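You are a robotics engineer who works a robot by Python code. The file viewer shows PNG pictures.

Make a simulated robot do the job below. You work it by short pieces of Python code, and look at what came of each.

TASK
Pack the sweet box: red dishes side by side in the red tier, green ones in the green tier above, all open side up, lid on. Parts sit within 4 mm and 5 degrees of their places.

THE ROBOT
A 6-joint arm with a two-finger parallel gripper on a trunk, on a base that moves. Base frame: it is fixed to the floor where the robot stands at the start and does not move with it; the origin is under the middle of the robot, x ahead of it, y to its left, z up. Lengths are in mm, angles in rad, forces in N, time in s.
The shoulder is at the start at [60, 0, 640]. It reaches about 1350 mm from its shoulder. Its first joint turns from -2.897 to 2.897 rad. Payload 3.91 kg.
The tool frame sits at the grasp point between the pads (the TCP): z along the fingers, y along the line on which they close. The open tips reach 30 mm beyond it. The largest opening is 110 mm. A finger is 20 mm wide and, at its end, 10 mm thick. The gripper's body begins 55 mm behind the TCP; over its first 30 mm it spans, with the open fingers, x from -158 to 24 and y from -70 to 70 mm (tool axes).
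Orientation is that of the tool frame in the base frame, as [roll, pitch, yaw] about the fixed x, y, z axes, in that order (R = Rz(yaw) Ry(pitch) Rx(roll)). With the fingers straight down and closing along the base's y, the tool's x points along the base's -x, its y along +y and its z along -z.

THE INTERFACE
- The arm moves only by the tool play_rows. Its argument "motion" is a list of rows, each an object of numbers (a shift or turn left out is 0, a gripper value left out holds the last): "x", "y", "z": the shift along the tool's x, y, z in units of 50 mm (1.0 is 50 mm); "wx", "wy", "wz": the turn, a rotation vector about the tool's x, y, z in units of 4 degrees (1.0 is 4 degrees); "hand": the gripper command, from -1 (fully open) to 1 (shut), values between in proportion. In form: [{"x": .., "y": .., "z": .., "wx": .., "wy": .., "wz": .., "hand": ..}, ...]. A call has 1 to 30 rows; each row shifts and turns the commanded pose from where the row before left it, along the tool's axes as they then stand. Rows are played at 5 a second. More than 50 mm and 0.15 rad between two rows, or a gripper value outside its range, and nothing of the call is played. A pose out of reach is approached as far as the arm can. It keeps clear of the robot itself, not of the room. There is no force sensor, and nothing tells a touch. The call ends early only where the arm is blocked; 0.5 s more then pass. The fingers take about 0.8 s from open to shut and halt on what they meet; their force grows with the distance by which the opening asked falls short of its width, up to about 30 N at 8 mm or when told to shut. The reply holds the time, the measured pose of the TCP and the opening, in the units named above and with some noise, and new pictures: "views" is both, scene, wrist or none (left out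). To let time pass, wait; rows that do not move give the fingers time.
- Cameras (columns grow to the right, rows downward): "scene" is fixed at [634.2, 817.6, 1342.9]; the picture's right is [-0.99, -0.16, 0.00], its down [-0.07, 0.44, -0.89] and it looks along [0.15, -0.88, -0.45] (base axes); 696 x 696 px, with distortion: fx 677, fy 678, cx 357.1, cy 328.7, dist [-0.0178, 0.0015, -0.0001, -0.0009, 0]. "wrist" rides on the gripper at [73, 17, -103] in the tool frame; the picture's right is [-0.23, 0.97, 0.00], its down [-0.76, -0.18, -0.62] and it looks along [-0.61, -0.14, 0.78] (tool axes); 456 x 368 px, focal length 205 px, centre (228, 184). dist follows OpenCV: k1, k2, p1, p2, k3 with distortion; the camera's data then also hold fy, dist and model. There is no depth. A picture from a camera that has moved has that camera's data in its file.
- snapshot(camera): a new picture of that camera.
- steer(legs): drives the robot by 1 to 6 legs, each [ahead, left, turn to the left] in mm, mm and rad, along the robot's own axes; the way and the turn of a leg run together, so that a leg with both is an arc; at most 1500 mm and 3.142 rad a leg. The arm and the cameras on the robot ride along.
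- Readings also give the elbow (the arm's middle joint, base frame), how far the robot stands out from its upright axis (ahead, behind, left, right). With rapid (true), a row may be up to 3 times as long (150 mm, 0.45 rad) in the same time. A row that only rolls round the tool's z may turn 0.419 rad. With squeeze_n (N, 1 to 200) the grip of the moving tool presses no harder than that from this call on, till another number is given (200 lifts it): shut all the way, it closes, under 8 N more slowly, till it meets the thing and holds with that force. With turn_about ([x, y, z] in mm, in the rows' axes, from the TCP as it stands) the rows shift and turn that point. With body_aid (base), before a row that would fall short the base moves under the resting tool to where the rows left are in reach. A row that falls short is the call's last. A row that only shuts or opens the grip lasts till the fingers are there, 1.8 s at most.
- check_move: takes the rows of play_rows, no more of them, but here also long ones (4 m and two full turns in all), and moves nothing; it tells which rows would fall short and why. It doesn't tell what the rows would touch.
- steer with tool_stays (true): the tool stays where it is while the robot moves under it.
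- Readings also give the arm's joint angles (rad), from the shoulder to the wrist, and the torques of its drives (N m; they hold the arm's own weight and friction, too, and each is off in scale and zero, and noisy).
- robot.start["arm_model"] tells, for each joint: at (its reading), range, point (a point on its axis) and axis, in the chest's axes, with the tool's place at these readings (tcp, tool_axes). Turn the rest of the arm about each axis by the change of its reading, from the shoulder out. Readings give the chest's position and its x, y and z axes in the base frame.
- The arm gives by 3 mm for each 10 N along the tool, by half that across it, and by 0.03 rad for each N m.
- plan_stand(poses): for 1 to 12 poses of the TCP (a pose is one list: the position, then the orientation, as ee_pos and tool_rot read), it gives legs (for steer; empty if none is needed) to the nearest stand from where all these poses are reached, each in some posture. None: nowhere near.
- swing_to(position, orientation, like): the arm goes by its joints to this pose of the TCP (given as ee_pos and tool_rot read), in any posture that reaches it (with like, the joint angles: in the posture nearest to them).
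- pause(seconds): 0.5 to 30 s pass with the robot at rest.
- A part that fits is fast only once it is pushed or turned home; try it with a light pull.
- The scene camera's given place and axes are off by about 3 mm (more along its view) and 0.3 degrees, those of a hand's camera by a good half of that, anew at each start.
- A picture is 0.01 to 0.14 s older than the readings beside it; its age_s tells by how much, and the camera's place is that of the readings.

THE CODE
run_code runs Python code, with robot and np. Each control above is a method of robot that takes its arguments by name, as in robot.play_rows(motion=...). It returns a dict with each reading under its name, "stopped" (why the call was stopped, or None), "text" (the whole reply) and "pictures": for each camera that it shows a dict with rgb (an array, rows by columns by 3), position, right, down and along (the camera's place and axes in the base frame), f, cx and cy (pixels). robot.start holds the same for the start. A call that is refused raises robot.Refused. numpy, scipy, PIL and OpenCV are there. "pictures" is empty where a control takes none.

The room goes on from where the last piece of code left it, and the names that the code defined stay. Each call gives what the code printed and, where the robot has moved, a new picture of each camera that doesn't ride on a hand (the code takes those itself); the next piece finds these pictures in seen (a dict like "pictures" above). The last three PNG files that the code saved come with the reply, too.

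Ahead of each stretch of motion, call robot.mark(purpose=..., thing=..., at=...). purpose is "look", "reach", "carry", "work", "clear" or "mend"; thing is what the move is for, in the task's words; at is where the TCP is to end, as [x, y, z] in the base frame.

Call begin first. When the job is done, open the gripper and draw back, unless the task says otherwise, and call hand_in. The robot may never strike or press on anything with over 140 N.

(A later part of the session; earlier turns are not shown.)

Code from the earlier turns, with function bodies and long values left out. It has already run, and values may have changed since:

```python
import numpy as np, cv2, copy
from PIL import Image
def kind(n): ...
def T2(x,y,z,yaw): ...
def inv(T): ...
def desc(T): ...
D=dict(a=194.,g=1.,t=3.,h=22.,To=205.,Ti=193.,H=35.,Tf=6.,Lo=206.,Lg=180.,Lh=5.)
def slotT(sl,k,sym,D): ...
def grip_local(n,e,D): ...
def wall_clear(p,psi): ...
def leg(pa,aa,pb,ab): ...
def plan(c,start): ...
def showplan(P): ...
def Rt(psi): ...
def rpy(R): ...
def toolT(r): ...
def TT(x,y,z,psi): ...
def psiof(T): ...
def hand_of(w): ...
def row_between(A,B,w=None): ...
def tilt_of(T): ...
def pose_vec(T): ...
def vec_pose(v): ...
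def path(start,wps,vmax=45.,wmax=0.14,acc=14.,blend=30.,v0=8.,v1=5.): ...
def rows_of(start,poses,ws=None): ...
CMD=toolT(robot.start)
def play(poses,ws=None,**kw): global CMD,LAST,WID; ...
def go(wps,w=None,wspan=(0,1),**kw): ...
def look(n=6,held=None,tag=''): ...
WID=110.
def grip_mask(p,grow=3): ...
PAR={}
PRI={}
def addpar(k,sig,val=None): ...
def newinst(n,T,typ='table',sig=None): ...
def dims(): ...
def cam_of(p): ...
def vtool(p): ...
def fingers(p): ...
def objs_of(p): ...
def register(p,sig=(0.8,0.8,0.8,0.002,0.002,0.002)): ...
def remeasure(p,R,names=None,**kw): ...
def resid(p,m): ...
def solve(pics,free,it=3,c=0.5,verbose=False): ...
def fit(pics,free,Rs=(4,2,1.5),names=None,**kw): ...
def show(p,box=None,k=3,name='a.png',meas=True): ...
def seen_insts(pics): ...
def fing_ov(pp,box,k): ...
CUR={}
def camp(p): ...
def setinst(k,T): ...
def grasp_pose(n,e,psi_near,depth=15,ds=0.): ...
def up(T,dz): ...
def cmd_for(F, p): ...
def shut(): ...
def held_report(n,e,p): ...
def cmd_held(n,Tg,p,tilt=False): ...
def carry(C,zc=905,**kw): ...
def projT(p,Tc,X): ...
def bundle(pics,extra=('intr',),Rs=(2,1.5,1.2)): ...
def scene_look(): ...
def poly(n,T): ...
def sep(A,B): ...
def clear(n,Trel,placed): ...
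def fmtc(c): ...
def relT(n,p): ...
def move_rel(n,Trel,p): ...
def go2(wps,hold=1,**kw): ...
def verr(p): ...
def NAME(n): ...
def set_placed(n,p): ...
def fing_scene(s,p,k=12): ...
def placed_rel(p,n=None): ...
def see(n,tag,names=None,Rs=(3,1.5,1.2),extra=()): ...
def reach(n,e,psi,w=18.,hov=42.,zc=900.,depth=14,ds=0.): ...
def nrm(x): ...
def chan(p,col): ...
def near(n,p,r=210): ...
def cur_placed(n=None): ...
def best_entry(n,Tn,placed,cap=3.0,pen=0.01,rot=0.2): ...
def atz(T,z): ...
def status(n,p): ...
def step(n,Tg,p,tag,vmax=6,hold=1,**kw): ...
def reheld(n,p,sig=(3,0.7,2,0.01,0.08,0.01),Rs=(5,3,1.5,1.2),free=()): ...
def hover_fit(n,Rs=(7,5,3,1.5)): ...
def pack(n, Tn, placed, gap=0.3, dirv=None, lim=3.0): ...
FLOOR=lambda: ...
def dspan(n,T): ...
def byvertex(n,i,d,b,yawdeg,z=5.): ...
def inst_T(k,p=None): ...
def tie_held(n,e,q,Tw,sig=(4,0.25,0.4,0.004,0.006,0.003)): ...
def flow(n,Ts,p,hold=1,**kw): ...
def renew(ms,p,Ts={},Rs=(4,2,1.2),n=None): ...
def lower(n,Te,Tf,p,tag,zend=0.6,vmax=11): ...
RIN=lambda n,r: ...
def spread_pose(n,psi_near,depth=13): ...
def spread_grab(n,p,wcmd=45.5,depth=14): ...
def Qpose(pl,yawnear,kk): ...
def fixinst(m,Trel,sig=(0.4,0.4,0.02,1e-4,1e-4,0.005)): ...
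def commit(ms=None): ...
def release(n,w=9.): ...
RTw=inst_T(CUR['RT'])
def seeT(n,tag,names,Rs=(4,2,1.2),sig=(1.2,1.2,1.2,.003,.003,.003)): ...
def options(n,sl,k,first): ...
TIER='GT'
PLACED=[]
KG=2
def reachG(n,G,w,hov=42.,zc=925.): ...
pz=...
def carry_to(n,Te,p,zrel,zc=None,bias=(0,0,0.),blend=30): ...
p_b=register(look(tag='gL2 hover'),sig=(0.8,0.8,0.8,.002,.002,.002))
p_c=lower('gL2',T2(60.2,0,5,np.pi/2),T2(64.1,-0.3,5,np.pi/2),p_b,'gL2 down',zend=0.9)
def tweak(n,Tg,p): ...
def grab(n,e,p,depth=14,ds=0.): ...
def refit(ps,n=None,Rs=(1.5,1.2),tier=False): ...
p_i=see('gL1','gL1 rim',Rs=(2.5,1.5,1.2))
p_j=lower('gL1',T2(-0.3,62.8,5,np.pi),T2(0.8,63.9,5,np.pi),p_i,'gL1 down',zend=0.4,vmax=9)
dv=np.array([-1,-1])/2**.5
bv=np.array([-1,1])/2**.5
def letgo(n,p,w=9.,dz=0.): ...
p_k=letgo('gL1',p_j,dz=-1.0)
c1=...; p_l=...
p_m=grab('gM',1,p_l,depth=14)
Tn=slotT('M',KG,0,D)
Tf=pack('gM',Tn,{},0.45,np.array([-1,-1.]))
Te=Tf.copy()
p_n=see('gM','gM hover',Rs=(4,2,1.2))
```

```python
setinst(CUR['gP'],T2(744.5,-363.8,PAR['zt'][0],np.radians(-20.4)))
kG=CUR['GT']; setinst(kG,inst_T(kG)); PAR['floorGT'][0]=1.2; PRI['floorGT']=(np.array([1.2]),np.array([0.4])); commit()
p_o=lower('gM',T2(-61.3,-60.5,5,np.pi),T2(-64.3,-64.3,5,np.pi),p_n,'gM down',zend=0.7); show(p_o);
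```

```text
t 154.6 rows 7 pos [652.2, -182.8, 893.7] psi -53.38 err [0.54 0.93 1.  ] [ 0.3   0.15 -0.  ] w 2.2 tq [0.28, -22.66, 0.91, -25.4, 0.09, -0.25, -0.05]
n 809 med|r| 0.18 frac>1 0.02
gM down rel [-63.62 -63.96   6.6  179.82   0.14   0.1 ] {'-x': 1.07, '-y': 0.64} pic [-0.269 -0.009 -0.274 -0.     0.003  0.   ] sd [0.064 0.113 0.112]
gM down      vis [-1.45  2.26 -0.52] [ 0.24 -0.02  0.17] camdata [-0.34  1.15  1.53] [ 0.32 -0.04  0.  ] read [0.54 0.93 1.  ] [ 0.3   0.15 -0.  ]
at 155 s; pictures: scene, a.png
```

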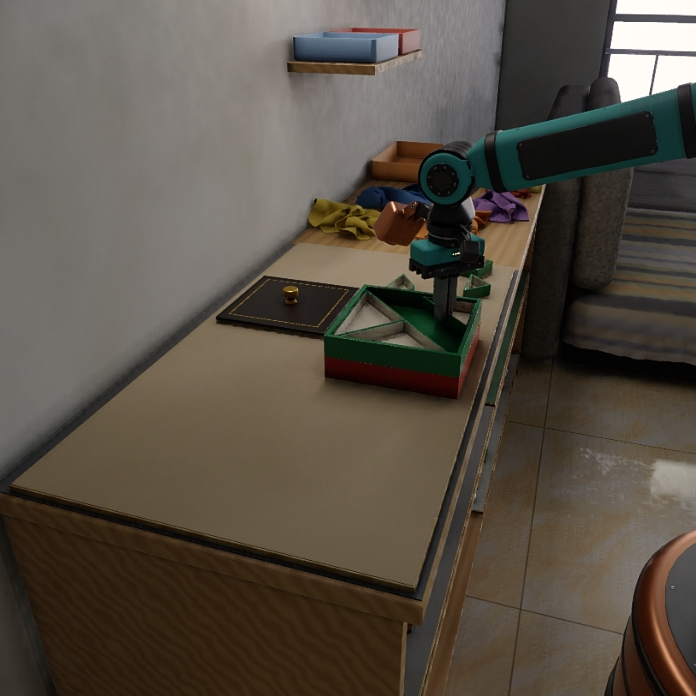

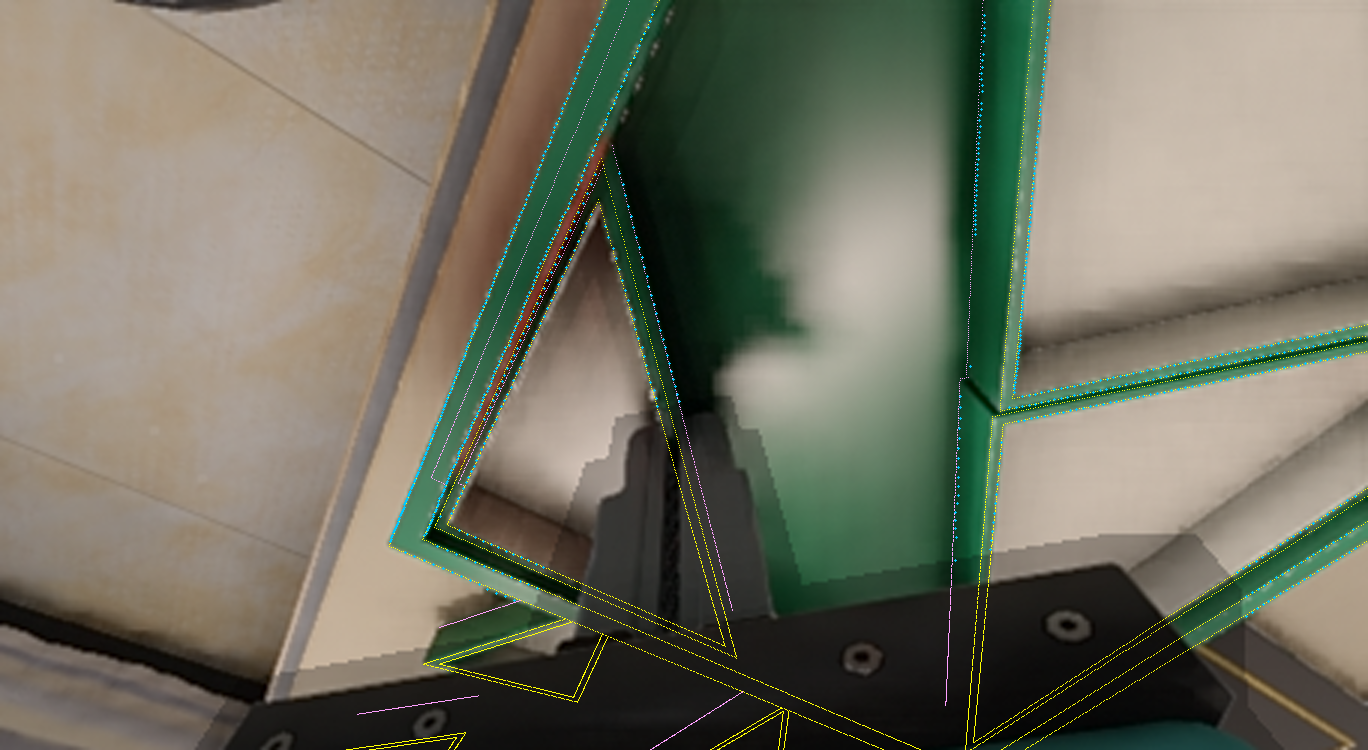

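```python
p_p=tweak('gM',T2(-64.3,-64.3,6.7,np.pi),p_o)
p_q=letgo('gM',p_p); c1=show(p_q,name=None)
if dspan('gM',relT('gM',p_q))[0]>68.6:
    commit(); G=grasp_pose('gS1',0,np.radians(-54),14); reachG('gS1',G,16,zc=928); p_r=hover_fit('gS1'); verr(p_r); c1=np.vstack([c1,show(p_r,name=None)])
Image.fromarray(c1).save('a.png')
```

```text
t 155.1 rows 2 pos [650.2, -182.6, 892.6] psi -53.38 err [-0.7   1.32 -0.2 ] [ 0.11  0.15 -0.  ] w 2.2 tq [1.53, -22.63, 1.07, -25.22, -0.25, -0.22, -0.03]
n 722 med|r| 0.17 frac>1 0.04
gM set rel [-64.39 -63.98   6.1  179.86   0.16  -0.04] {'-x': 0.32, '-y': 0.66} pic [-0.547  0.006 -1.527 -0.002  0.004  0.001] sd [0.064 0.113 0.113]
t 155.9 rows 2 pos [650.2, -185.2, 892.6] psi -53.38 err [-0.7  -1.28 -0.2 ] [0.11 0.24 0.06] w 7.9 tq [-0.23, -22.29, 0.99, -25.71, 0.2, -0.22, 0.02]
n 613 med|r| 0.16 frac>1 0.07
n 76 med|r| 0.36 frac>1 0.01
n 693 med|r| 0.16 frac>1 0.02
gM free [-64.44 -64.13   6.1  179.45  -0.03  -0.06] moved [-0.04 -0.15] {'-x': 0.06, '-y': 0.07} (np.float64(68.6), np.float64(134.78))
at 156 s; pictures: scene, a.png
```

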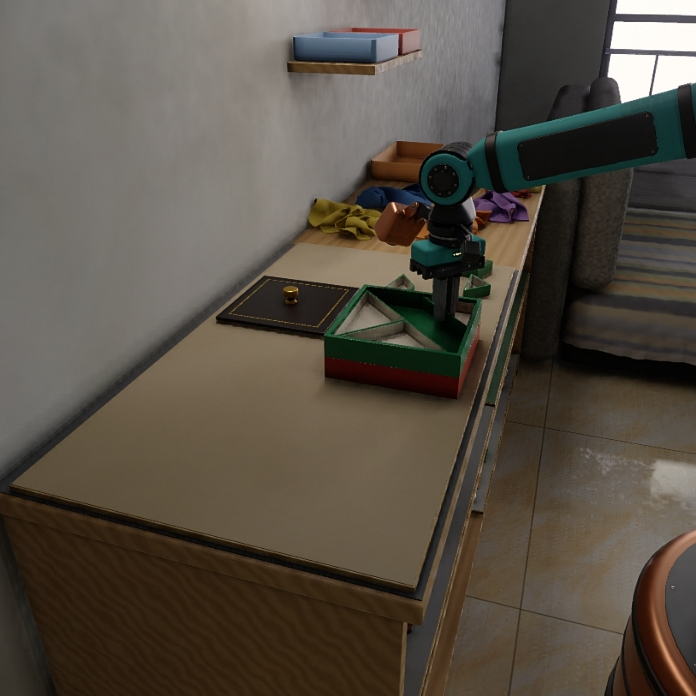

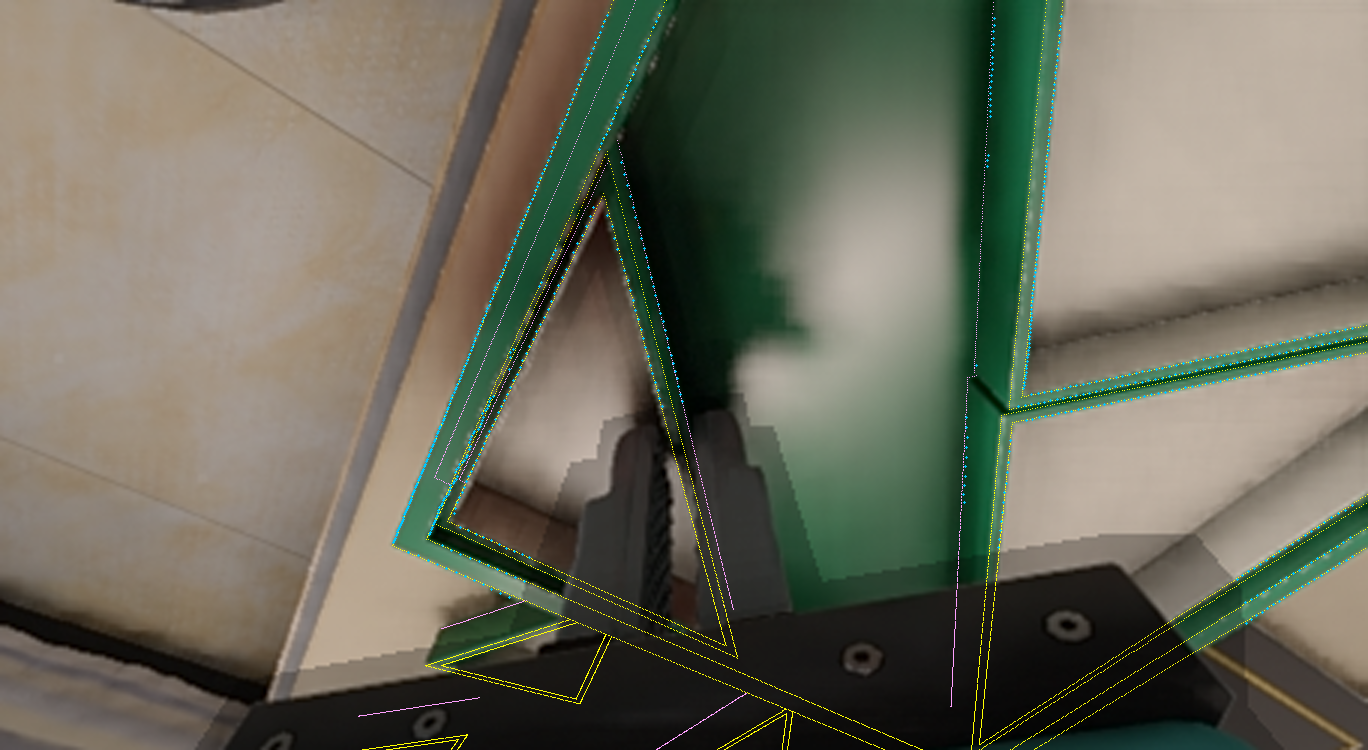

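```python
commit(); G=grasp_pose('gS1',0,np.radians(-54),14); reachG('gS1',G,16,zc=928)
def hover_fit(n,Rs=(7,5,3,1.5)):
    p=register(look(tag='hover '+n),sig=(1.0,1.0,1.0,.003,.003,.003)); nb=near(n,p); p['skip']=[m for m in CUR if m not in nb]
    T0=inst_T(CUR[n]); loose=[m for m in nb if m not in PLACED and kind(m) not in 'TD']
    for m in loose: setinst(CUR[m],inst_T(CUR[m])); PRI[CUR[m]]=(np.zeros(6),np.array([30 if m==n else 2]*2+[0.02,1e-4,1e-4,0.3 if m==n else 0.02]))
    fit([p],[CUR[m] for m in loose],Rs=Rs,names=loose)
    fit([p],[p['key']]+[CUR[m] for m in loose],Rs=(1.5,1.2),names=loose)
    print(n,'moved by',desc(inst_T(CUR[n]))[:4]-desc(T0)[:4],'pic',PAR[p['key']]); return p
p_r=hover_fit('gS1'); verr(p_r); show(p_r);
```

```text
t 158.5 rows 10 pos [585.0, -422.4, 888.8] psi -53.55 err [ 0.04  0.98 -1.02] [ 0.08 -0.19 -0.03] w 16.2 tq [-0.55, -26.3, 0.85, -25.26, 0.22, -0.32, 0.0]
n 428 med|r| 0.19 frac>1 0.01
n 424 med|r| 0.18 frac>1 0.00
gS1 moved by [-1.7  -0.73  0.   -0.16] pic [ 0.436  0.517 -0.441  0.001  0.001  0.   ]
hover gS1    vis [ 0.47  1.27 -0.83] [ 0.1  -0.   -0.09] camdata [ 0.88 -0.37  1.38] [ 0.19 -0.11 -0.17] read [ 0.04  0.98 -1.02] [ 0.08 -0.19 -0.03]
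at 159 s; pictures: scene, a.png
```

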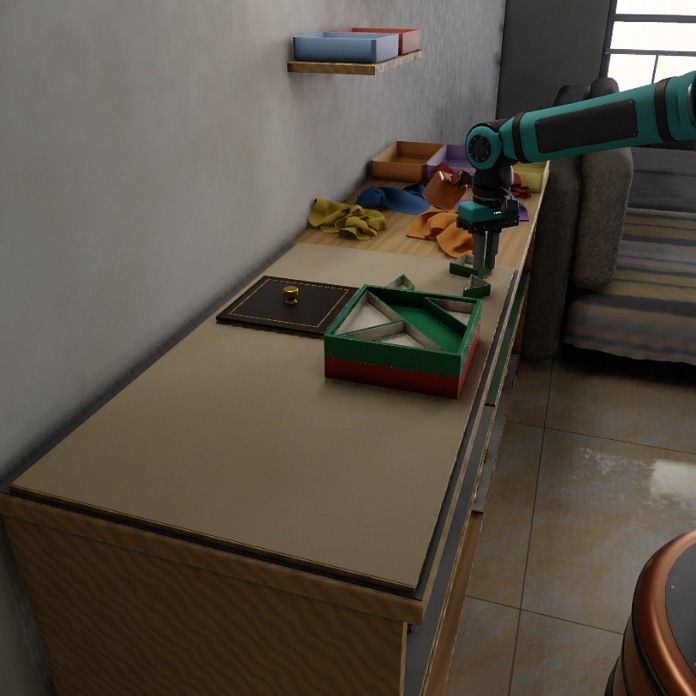

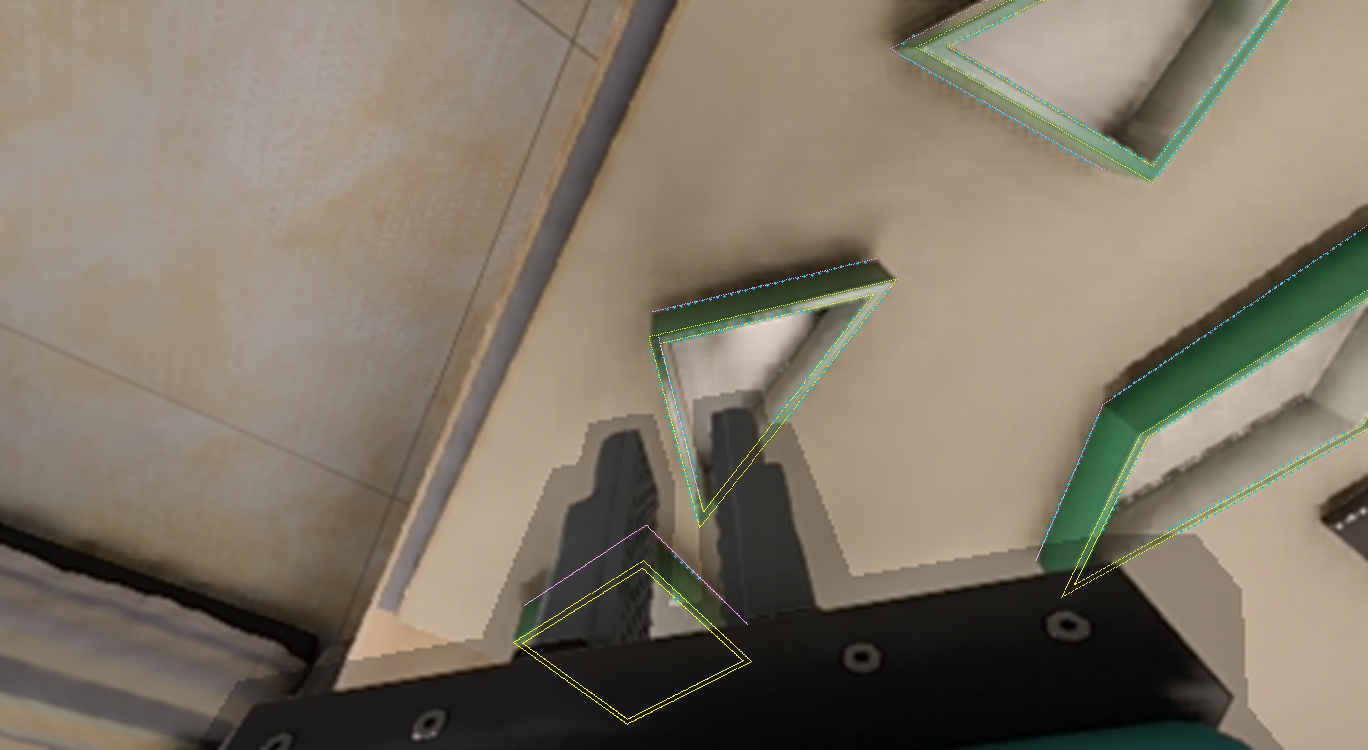

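```python
p_s=grab('gS1',0,p_r,depth=15)
pl=cur_placed(); Tn=slotT('Sa',KG,0,D); print(desc(Tn),dspan('gS1',Tn),(poly('gS1',Tn)@bv).round(1))
for m,T in pl.items(): print(m,dspan(m,T))
Te=byvertex('gS1',0,1.7,-62,-90); print(fmtc(clear('gS1',Te,pl)))
carry_to('gS1',Te,p_s,D['H']+5,zc=936,bias=(0,1.2,0))
p_t=see('gS1','gS1 hover',Rs=(4,2,1.2)); verr(p_t)
for m in PLACED: PRI[CUR[m]]=(np.zeros(6),np.array([0.8,0.8,0.02,1e-4,1e-4,0.01]))
refit([p_t],'gS1'); status('gS1',p_t)
Image.fromarray(np.vstack([show(p_s,name=None),show(p_t,name=None)])).save('a.png')
```

```text
shift [ -2.2  -2.  -42.2] -0.3
t 160.3 rows 7 pos [582.7, -424.7, 849.5] psi -53.78 err [-0.05  0.63  1.85] [ 0.1  -0.02  0.03] w 1.8 tq [0.02, -25.85, 1.08, -24.04, 0.24, -0.3, -0.01]
n 194 med|r| 0.22 frac>1 0.01
n 114 med|r| 0.15 frac>1 0.03
[ 0.155  0.029 -0.013  0.    -0.002 -0.001] [0.247 0.176 0.415 0.004 0.006 0.003]
rim point in finger frame [-0.08  0.03 17.1 ] depth 12.9 wall yaw -0.03 tilt [0.09 0.02]
gS1 shut     vis [-1.1   0.37  1.29] [0.01 0.12 0.04] camdata [-0.28 -0.32  3.29] [ 0.1  -0.01 -0.08] read [-0.05  0.63  1.85] [ 0.1  -0.02  0.03]
[ 47.82 -79.7    5.   -90.     0.     0.  ] (np.float64(0.86), np.float64(65.56)) [ -68.5  -68.5 -133.2]
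gL2 (np.float64(-133.3), np.float64(-0.55))
gL1 (np.float64(-134.79), np.float64(-2.18))
gM (np.float64(68.6), np.float64(134.78))
{'+x': 7.43, '-y': 5.02, 'gL2': 2.27, 'gM': 3.43}
lowest over the box 19.6
t 164.2 rows 18 pos [724.0, -204.9, 923.0] psi -143.16 err [-1.02  0.14  1.5 ] [0.05 0.36 0.05] w 1.8 tq [-0.39, -26.92, 0.93, -25.3, 0.15, -0.07, -0.05]
n 954 med|r| 0.16 frac>1 0.00
gS1 hover rel [ 40.7  -75.54  36.16 -89.85   0.1   -0.13] {'-y': 5.07, 'gL2': 3.41, 'gM': 2.11} pic [-0.479  0.712 -0.284 -0.001 -0.002  0.002] sd [0.082 0.132 0.158]
gS1 hover    vis [-1.92  1.52 -1.08] [0.15 0.13 0.03] camdata [-2.55 -0.04  0.98] [0.14 0.16 0.15] read [-1.02  0.14  1.5 ] [0.05 0.36 0.05]
n 955 med|r| 0.12 frac>1 0.00
   gL2 [64.25 -0.36  6.24 89.85] {'+x': 0.3, '+y': 2.69, '-y': 1.8, 'gL1': 0.74}
   gL1 [   1.98   63.93    6.27 -179.76] {'+x': 0.39, '-x': 4.1, '+y': 0.47, 'gL2': 0.74}
   gM [-64.4  -63.85   6.1  179.78] {'-x': 0.27, '-y': 0.71}
gS1 [ 40.78 -75.56  36.02 -89.81   0.15  -0.1 ] {'-y': 5.02, 'gL2': 3.5, 'gM': 1.56}
at 164 s; pictures: scene, a.png
```

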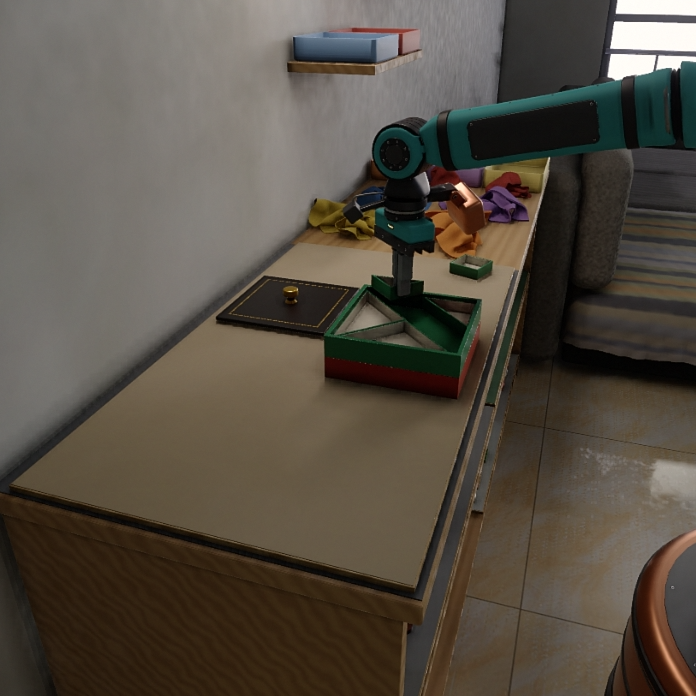

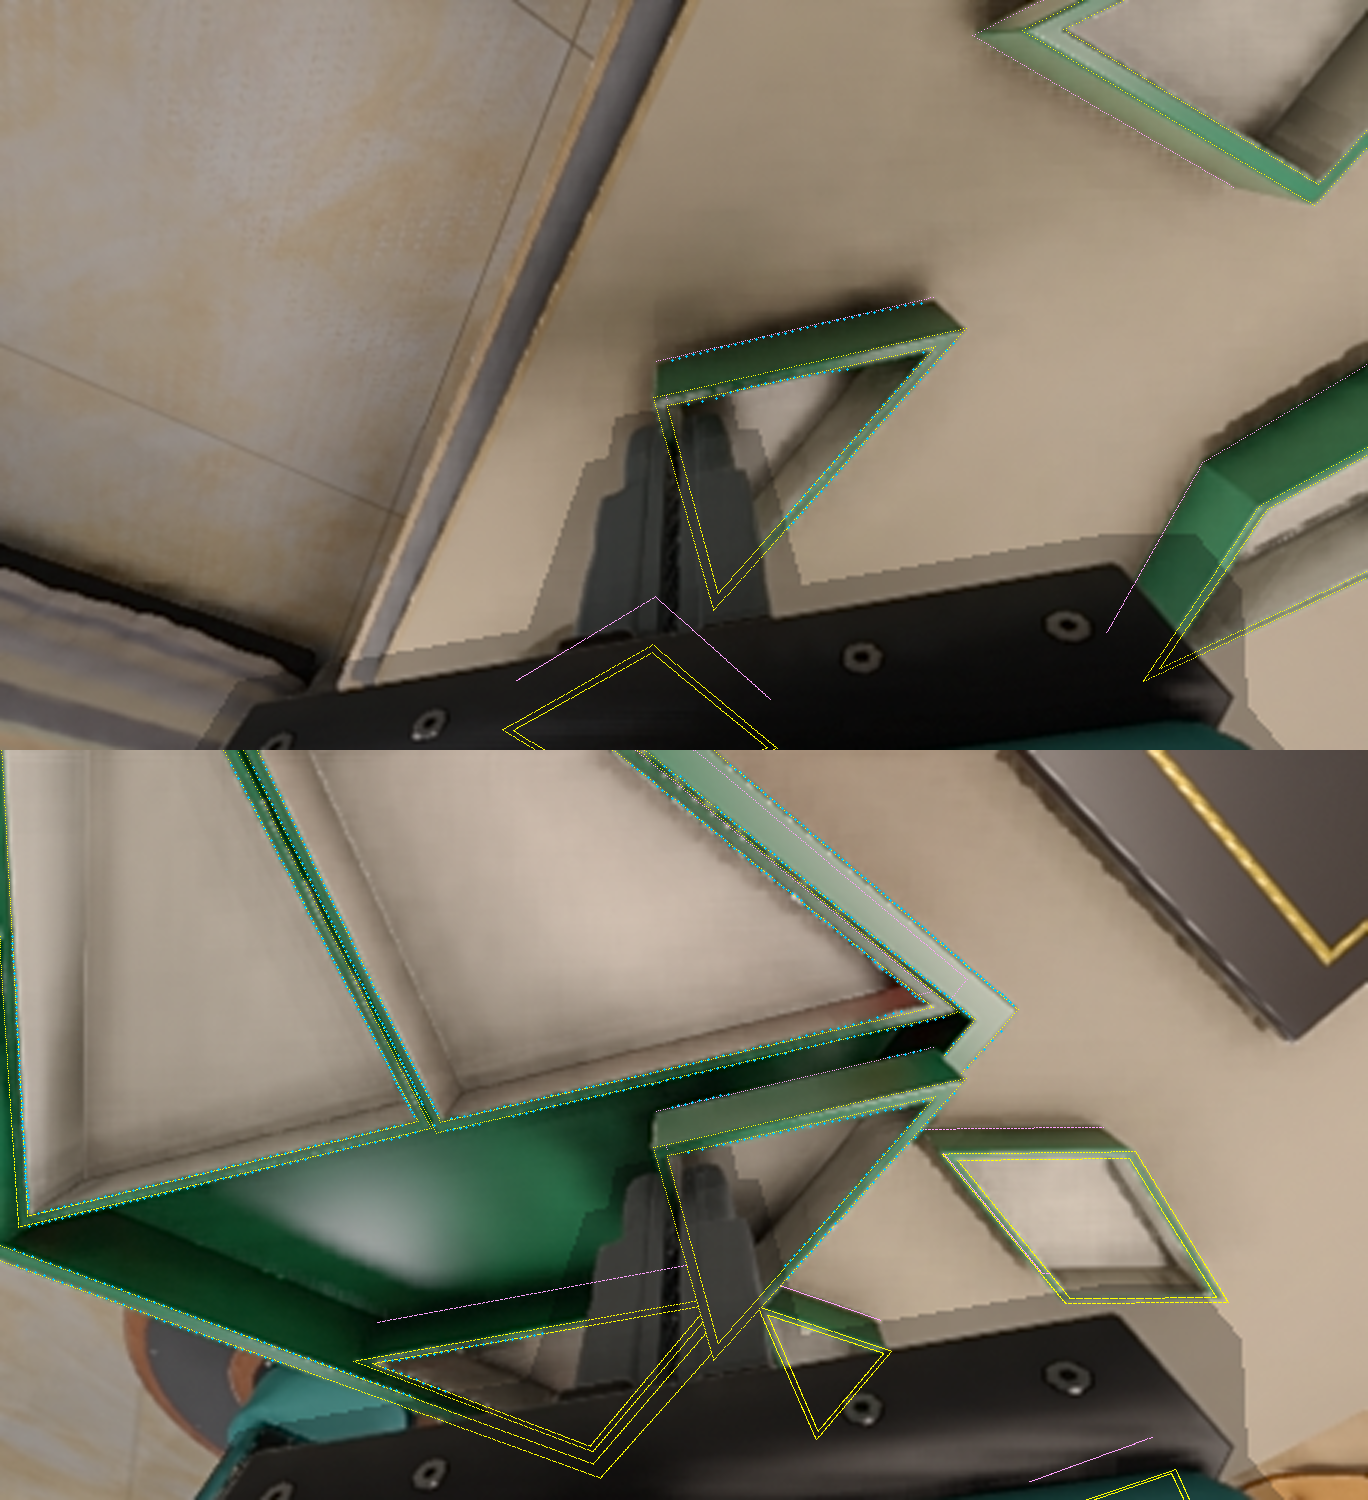

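```python
commit(); zf=FLOOR()
Te=byvertex('gS1',0,1.9,-63,-90); print(fmtc(clear('gS1',Te,cur_placed())))
ps=path(CMD,[move_rel('gS1',T,p_t) for T in [atz(Te,33),atz(Te,zf+3)]],blend=2.5,vmax=11,acc=4,v0=3,v1=3)
ps+=[move_rel('gS1',T,p_t) for T in [byvertex('gS1',0,-0.8,-63,-90,zf+2),byvertex('gS1',0,-2.0,-63,-90,zf+2),byvertex('gS1',0,-2.0,-63.5,-90,zf+2),byvertex('gS1',0,-0.3,-67,-90,zf+1.5),byvertex('gS1',0,0.2,-69.4,-90,zf+0.9)]]
play(ps+[ps[-1]])
p_u=see('gS1','gS1 down',names=['gS1','GT'],Rs=(2.5,1.5,1.2)); renew(['gL1','gL2'],p_u,n='gS1',Rs=(3,1.5,1.2)); status('gS1',p_u); print(dspan('gS1',relT('gS1',p_u)),(poly('gS1',relT('gS1',p_u))@bv).round(1)); verr(p_u); show(p_u);
```

```text
{'+x': 6.86, '-y': 4.17, 'gL2': 2.63, 'gM': 2.65}
t 166.6 rows 11 pos [731.8, -209.5, 892.8] psi -143.10 err [-0.71  0.96  0.22] [0.29 0.29 0.15] w 1.8 tq [0.03, -27.48, 1.08, -26.26, 0.1, -0.27, -0.03]
n 417 med|r| 0.22 frac>1 0.00
gS1 down rel [ 49.17 -78.96   5.89 -89.78   0.24  -0.21] {'+x': 0.84, '-y': 1.6, 'gL2': -0.07, 'gM': 6.37} pic [-0.536  0.74  -1.602  0.     0.     0.001] sd [0.071 0.409 0.458]
n 972 med|r| 0.12 frac>1 0.02
   span gL2 (np.float64(-134.78), np.float64(-2.11))
   span gL1 (np.float64(-134.68), np.float64(-2.36))
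   span gM (np.float64(68.75), np.float64(134.56))
   gL2 [64.48  1.38  6.24 89.85] {'+x': 0.07, '+y': 0.95, '-y': 3.54, 'gL1': -0.25}
   gL1 [  2.08  63.84   6.27 179.97] {'+x': 0.15, '-x': 4.34, '+y': 0.9, 'gL2': -0.25}
   gM [-64.4  -63.85   6.1  179.78] {'-x': 0.27, '-y': 0.71}
gS1 [ 49.17 -79.     5.84 -89.77   0.23  -0.23] {'+x': 0.83, '-y': 1.54, 'gL2': 1.35, 'gM': 6.38}
(np.float64(-0.77), np.float64(64.19)) [ -68.9  -69.1 -133.6]
gS1 down     vis [-1.48  2.19 -2.41] [0.42 0.25 0.15] camdata [-2.04  0.65  1.01] [0.42 0.21 0.18] read [-0.71  0.96  0.22] [0.29 0.29 0.15]
at 167 s; pictures: scene, a.png
```

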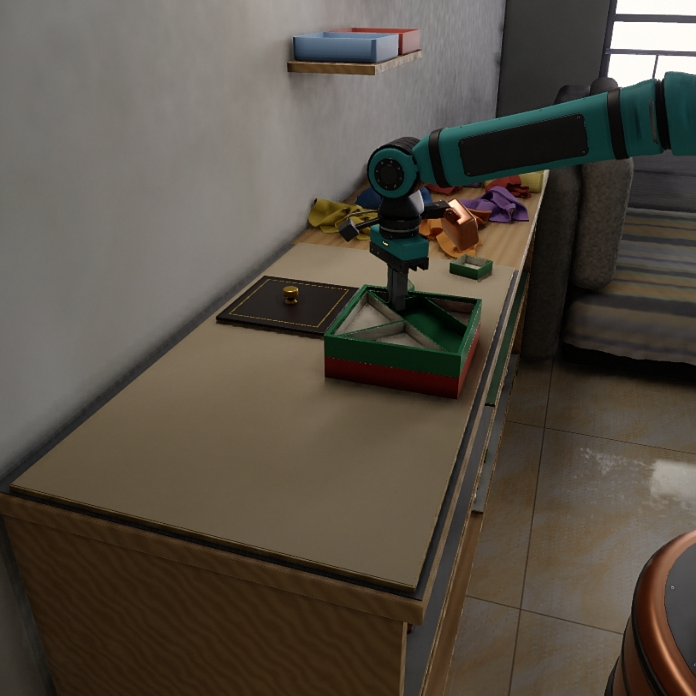

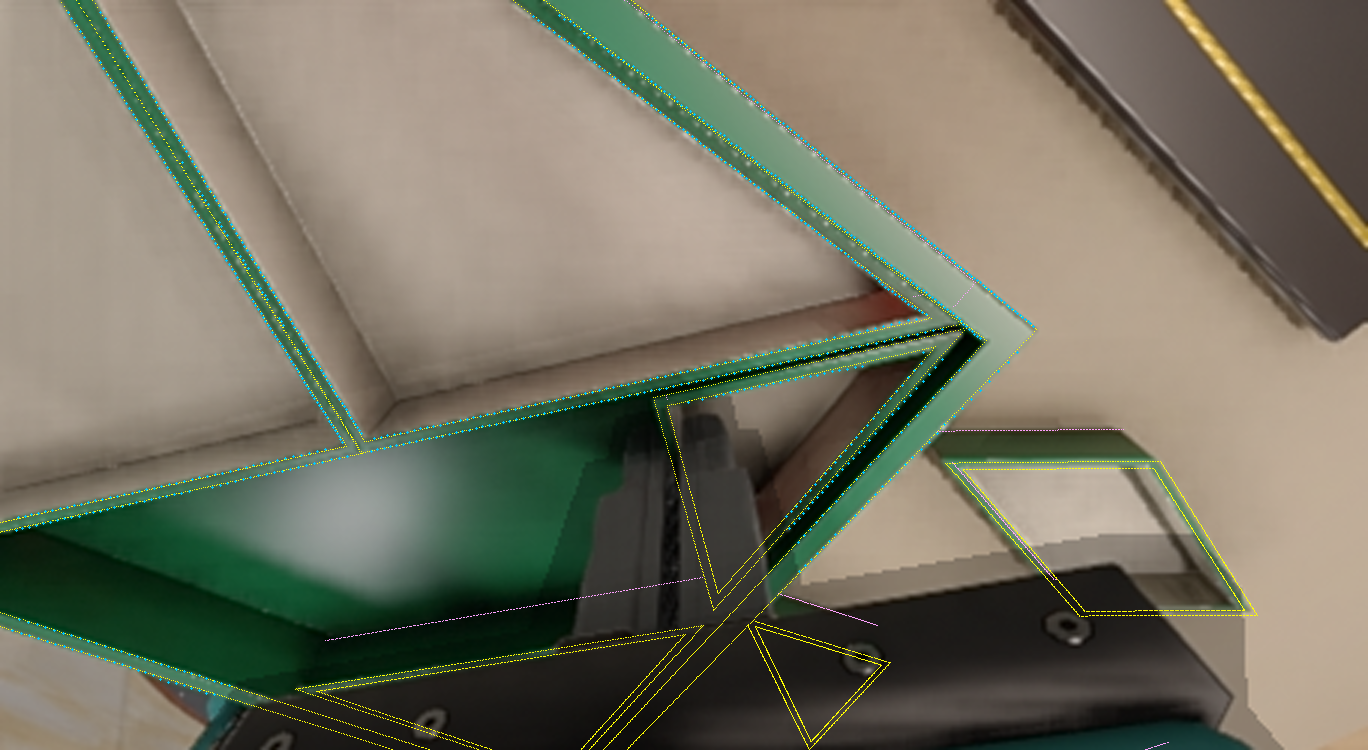

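```python
p_v=letgo('gS1',p_u)
show(p_v)
```

```text
t 167.4 rows 2 pos [731.9, -209.7, 892.3] psi -143.16 err [-0.61  0.76 -0.28] [0.23 0.29 0.15] w 9.0 tq [-0.04, -27.86, 1.38, -25.18, 0.23, 0.04, -0.05]
n 904 med|r| 0.11 frac>1 0.03
n 48 med|r| 0.25 frac>1 0.00
n 969 med|r| 0.11 frac>1 0.02
gS1 free [ 49.25 -79.02   6.15 -90.41  -0.03  -0.06] moved [ 0.07 -0.02] {'+x': 0.93, '-y': 1.38, 'gL2': 1.5, 'gM': 6.37} (np.float64(-0.78), np.float64(63.91))
at 167 s; pictures: scene, a.png
```

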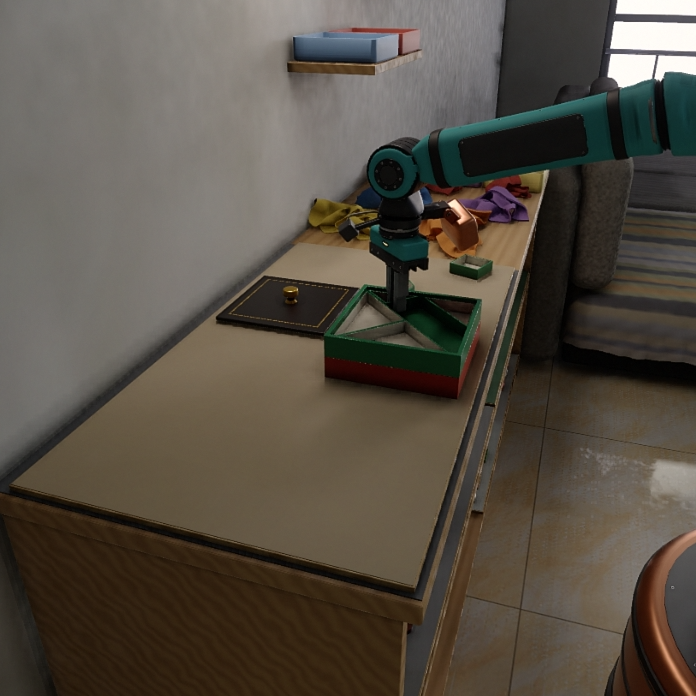

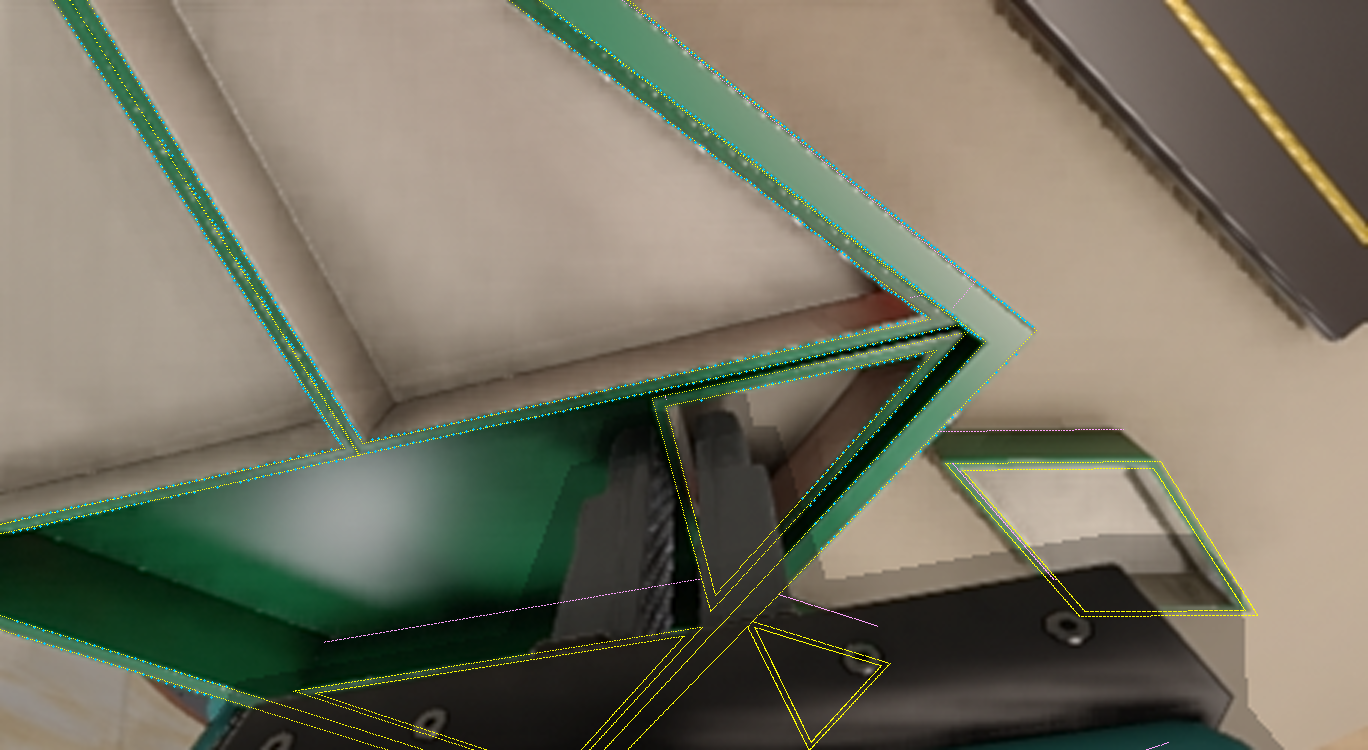

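```python
import inspect
print(PLACED, TIER, WID)
from math import radians, degrees
for s in (0,1,2,3):
    try:
        T=slotT('P',KG,s,D); print(s,T[:3,3].round(2),degrees(np.arctan2(T[1,0],T[0,0])))
    except Exception as e: print(s,e)
```

```text
['gL2', 'gL1', 'gM', 'gS1'] GT 9.0
0 [-71.73  23.91   5.  ] 180.0
1 ('P', 1)
2 [-71.73  23.91   5.  ] -1.4033418597069752e-14
3 ('P', 3)
at 167 s; pictures: none, as the robot has not moved
```

```python
Tn=slotT('P',KG,2,D); print(poly('gP',Tn).round(1)); print(fmtc(clear('gP',Tn,cur_placed())), dspan('gP',Tn))
for m,T in cur_placed().items(): print(m,desc(T),poly(m,T).round(1).tolist(),dspan(m,T))
print(poly('gS2',slotT('Sb',KG,0,D)).round(1), poly('gQ',slotT('Q',KG,0,D)).round(1))
print(desc(inst_T(CUR['gP'])),poly('gP',inst_T(CUR['gP'])).round(1))
```

```text
[[-48.7 -45.7]
 [-48.7  47.5]
 [-94.8  93.6]
 [-94.8   0.4]]
{'-x': 1.03, '+y': 2.24, 'gL1': 3.25, 'gM': 1.98} (np.float64(0.86), np.float64(66.77))
gL2 [64.48  1.38  6.24 89.85 -0.03 -0.06] [[95.3, -92.3], [95.7, 94.9], [1.9, 1.5]] (np.float64(-134.78), np.float64(-2.11))
gL1 [  2.08  63.84   6.27 179.97  -0.03  -0.06] [[95.7, 94.8], [-91.5, 94.9], [2.0, 1.3]] (np.float64(-134.68), np.float64(-2.36))
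gM [-64.4  -63.85   6.1  179.78  -0.03  -0.06] [[-95.5, -94.7], [-2.8, -95.1], [-95.2, -2.0]] (np.float64(68.75), np.float64(134.56))
gS1 [ 49.25 -79.02   6.15 -90.41  -0.03  -0.06] [[49.5, -48.4], [3.4, -93.8], [94.9, -94.4]] (np.float64(-0.78), np.float64(63.91))
[[ -1.2   0. ]
 [-47.   45.7]
 [-47.  -45.7]] [[ -0.   -1.2]
 [-46.6 -47.8]
 [ -0.  -94.4]
 [ 46.6 -47.8]]
[ 743.42 -362.93  810.99  -20.38   -0.      0.  ] [[ 740.8 -436.3]
 [ 773.2 -348.9]
 [ 746.1 -289.6]
 [ 713.6 -377. ]]
at 167 s; pictures: none, as the robot has not moved
```

```python
commit()
G=grasp_pose('gP',0,radians(-110),14,-11); print(pose_vec(G), wall_clear(G[:3,3],psiof(G)))
reachG('gP',G,16,zc=928); p=hover_fit('gP'); show(p)
```

```text
[ 760.055 -380.841  847.816   -1.927    0.       0.       0.   ] 237.13197803923447
t 169.7 rows 9 pos [759.8, -380.7, 888.4] psi -110.27 err [-0.25  0.14 -1.42] [0.11 0.2  0.21] w 16.1 tq [-0.12, -33.69, 0.8, -25.41, 0.13, -0.19, -0.02]
n 360 med|r| 0.12 frac>1 0.00
n 359 med|r| 0.12 frac>1 0.00
gP moved by [ 0.24  0.62  0.   -0.19] pic [ 0.016 -0.219  0.143 -0.001  0.001  0.   ]
at 170 s; pictures: scene, a.png
```

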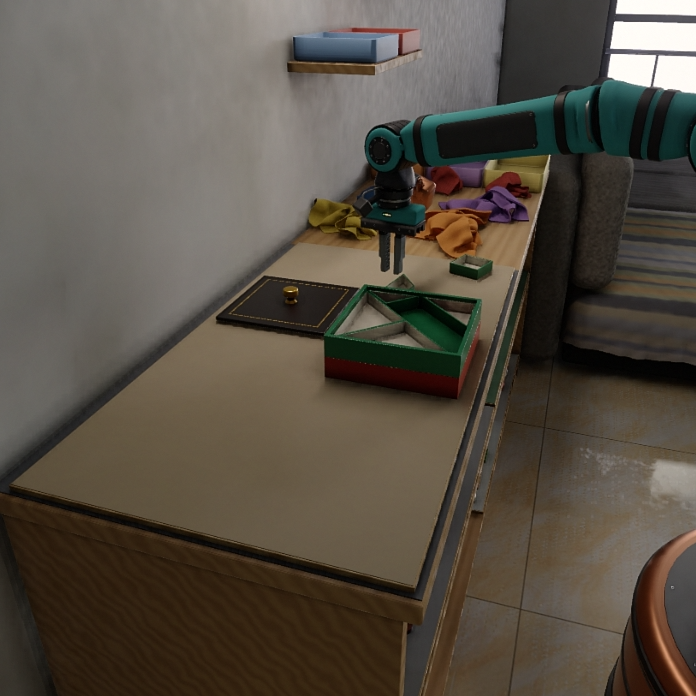

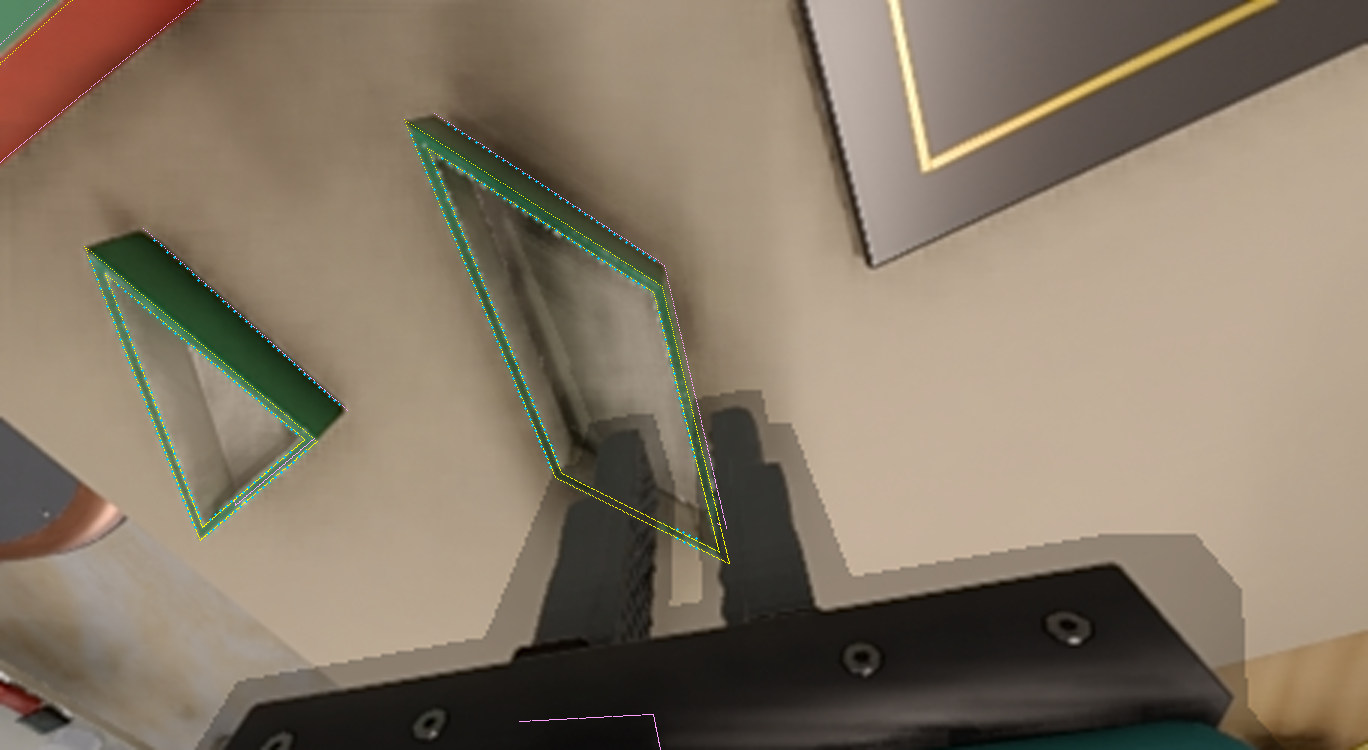

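```python
q=grab('gP',0,p,depth=15,ds=-11); show(q)
Tn=slotT('P',KG,2,D); pl=cur_placed()
def shiftT(T,d=0,b=0): 
    T=T.copy(); T[:2,3]+=d*dv+b*bv; return T
for d in (-0.6,0,):
  for b in (-4,-3,0,0.5,1):
    T=shiftT(Tn,d,b); print(d,b,fmtc(clear('gP',T,pl)))
```

```text
shift [  0.7  -1.6 -41.3] -0.1
t 172.0 rows 7 pos [760.6, -381.3, 848.9] psi -110.39 err [-0.13  1.1   0.36] [0.08 0.22 0.26] w 2.0 tq [-0.21, -34.84, 0.62, -25.74, 0.2, -0.11, -0.01]
n 169 med|r| 0.12 frac>1 0.00
n 219 med|r| 0.28 frac>1 0.01
[-0.163  0.09  -0.175  0.001  0.002 -0.   ] [0.158 0.13  0.303 0.004 0.004 0.002]
rim point in finger frame [10.32  0.09 15.92] depth 14.1 wall yaw -0.00 tilt [-0.11  0.05]
gP shut      vis [-0.01  2.47 -0.65] [-0.03  0.16  0.17] camdata [-0.58  1.47  1.46] [0.07 0.2  0.18] read [-0.13  1.1   0.36] [0.08 0.22 0.26]
-0.6 -4 {'-x': 4.28, '+y': 4.65, 'gL1': 2.65, 'gM': 2.59}
-0.6 -3 {'-x': 3.58, '+y': 3.94, 'gL1': 2.65, 'gM': 2.59}
-0.6 0 {'-x': 1.45, '+y': 1.82, 'gL1': 2.65, 'gM': 2.58}
-0.6 0.5 {'-x': 1.1, '+y': 1.47, 'gL1': 2.65, 'gM': 2.58}
-0.6 1 {'-x': 0.75, '+y': 1.11, 'gL1': 2.66, 'gM': 2.58}
0 -4 {'-x': 3.86, '+y': 5.07, 'gL1': 3.25, 'gM': 1.99}
0 -3 {'-x': 3.15, '+y': 4.37, 'gL1': 3.25, 'gM': 1.99}
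0 0 {'-x': 1.03, '+y': 2.24, 'gL1': 3.25, 'gM': 1.98}
0 0.5 {'-x': 0.68, '+y': 1.89, 'gL1': 3.25, 'gM': 1.98}
0 1 {'-x': 0.32, '+y': 1.54, 'gL1': 3.26, 'gM': 1.98}
at 172 s; pictures: scene, a.png
```

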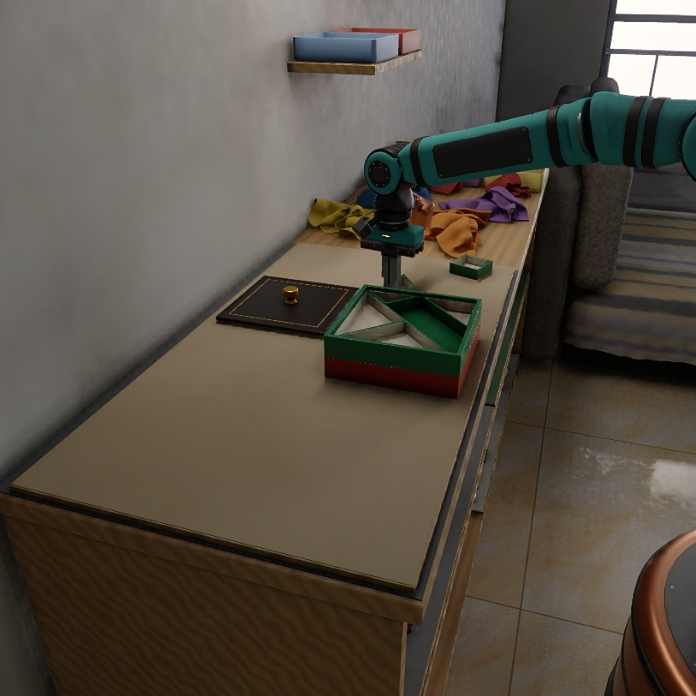

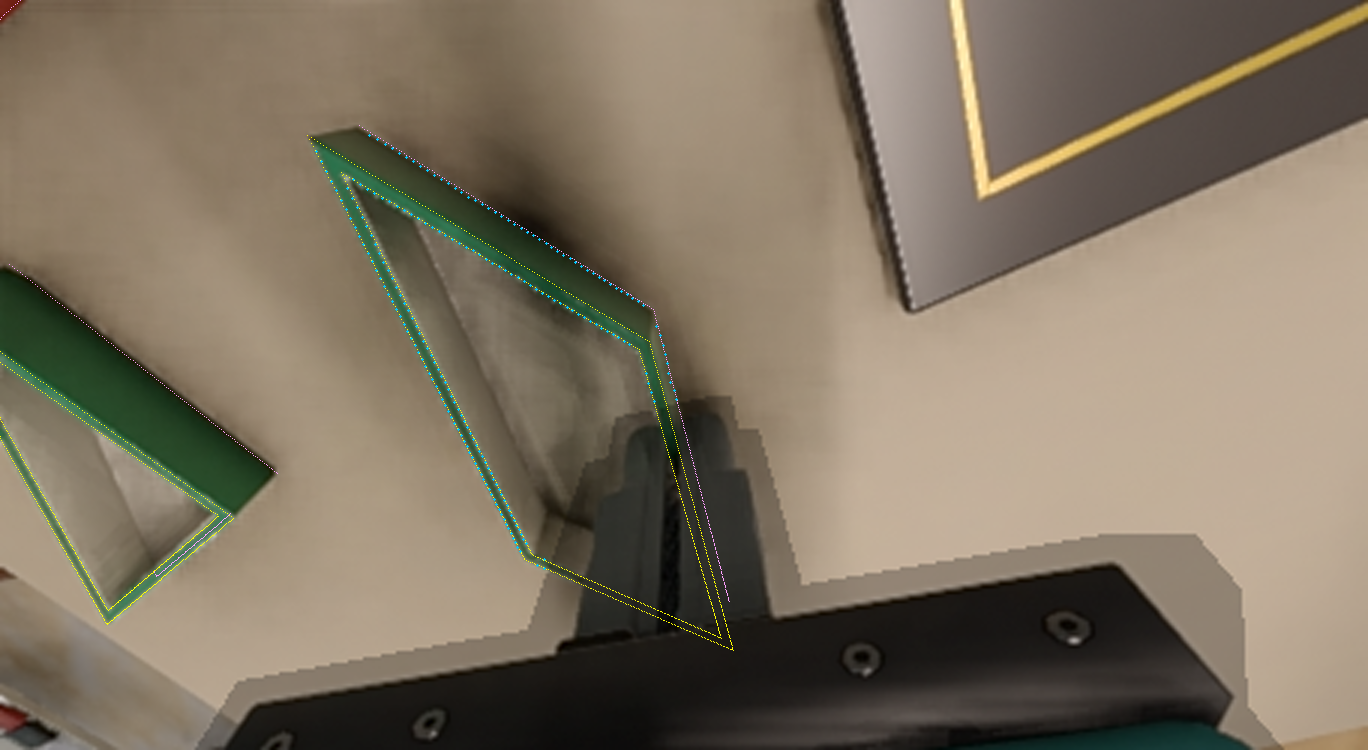

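```python
Te=shiftT(Tn,-0.6,-3.5); Tf=shiftT(Tn,-0.2,0.2)
carry_to('gP',Te,q,D['H']+5,zc=936,bias=(-1,1.2,0))
h=see('gP','gP over',Rs=(4,2,1.2)); refit([h],'gP'); status('gP',h); verr(h); show(h)
```

```text
lowest over the box 20.7
t 175.3 rows 13 pos [660.9, -121.0, 920.9] psi -98.07 err [-0.9   1.43  0.65] [ 0.11 -0.14  0.23] w 2.0 tq [0.21, -21.54, 0.96, -25.51, 0.11, -0.19, -0.06]
n 892 med|r| 0.18 frac>1 0.04
gP over rel [-70.33  23.33  36.24  -0.01   0.53  -0.07] {'-x': 2.43, '+y': 2.82, 'gL1': 2.67, 'gM': 2.56} pic [-0.476  0.434  0.124  0.002  0.006 -0.001] sd [0.176 0.089 0.197]
n 890 med|r| 0.14 frac>1 0.01
   gL2 [64.34  1.65  6.24 89.84] {'+x': 0.19, '+y': 0.68, '-y': 3.81, 'gL1': 0.1, 'gS1': 1.58}
   gL1 [  1.62  64.27   6.27 179.79] {'+x': 0.51, '-x': 3.98, '+y': 0.18, 'gL2': 0.1}
   gM [-64.4  -63.85   6.1  179.78] {'-x': 0.27, '-y': 0.71, 'gS1': 6.37}
   gS1 [ 49.25 -79.02   6.15 -90.41] {'+x': 0.93, '-y': 1.38, 'gL2': 1.58, 'gM': 6.37}
gP [-70.51  23.41  35.85   0.07   0.38  -0.04] {'-x': 2.17, '+y': 2.77, 'gL1': 2.8, 'gM': 2.49}
gP over      vis [-2.18  3.05 -1.54] [ 0.07 -0.08  0.38] camdata [-1.64  1.05  0.44] [ 0.16 -0.17  0.19] read [-0.9   1.43  0.65] [ 0.11 -0.14  0.23]
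at 175 s; pictures: scene, a.png
```

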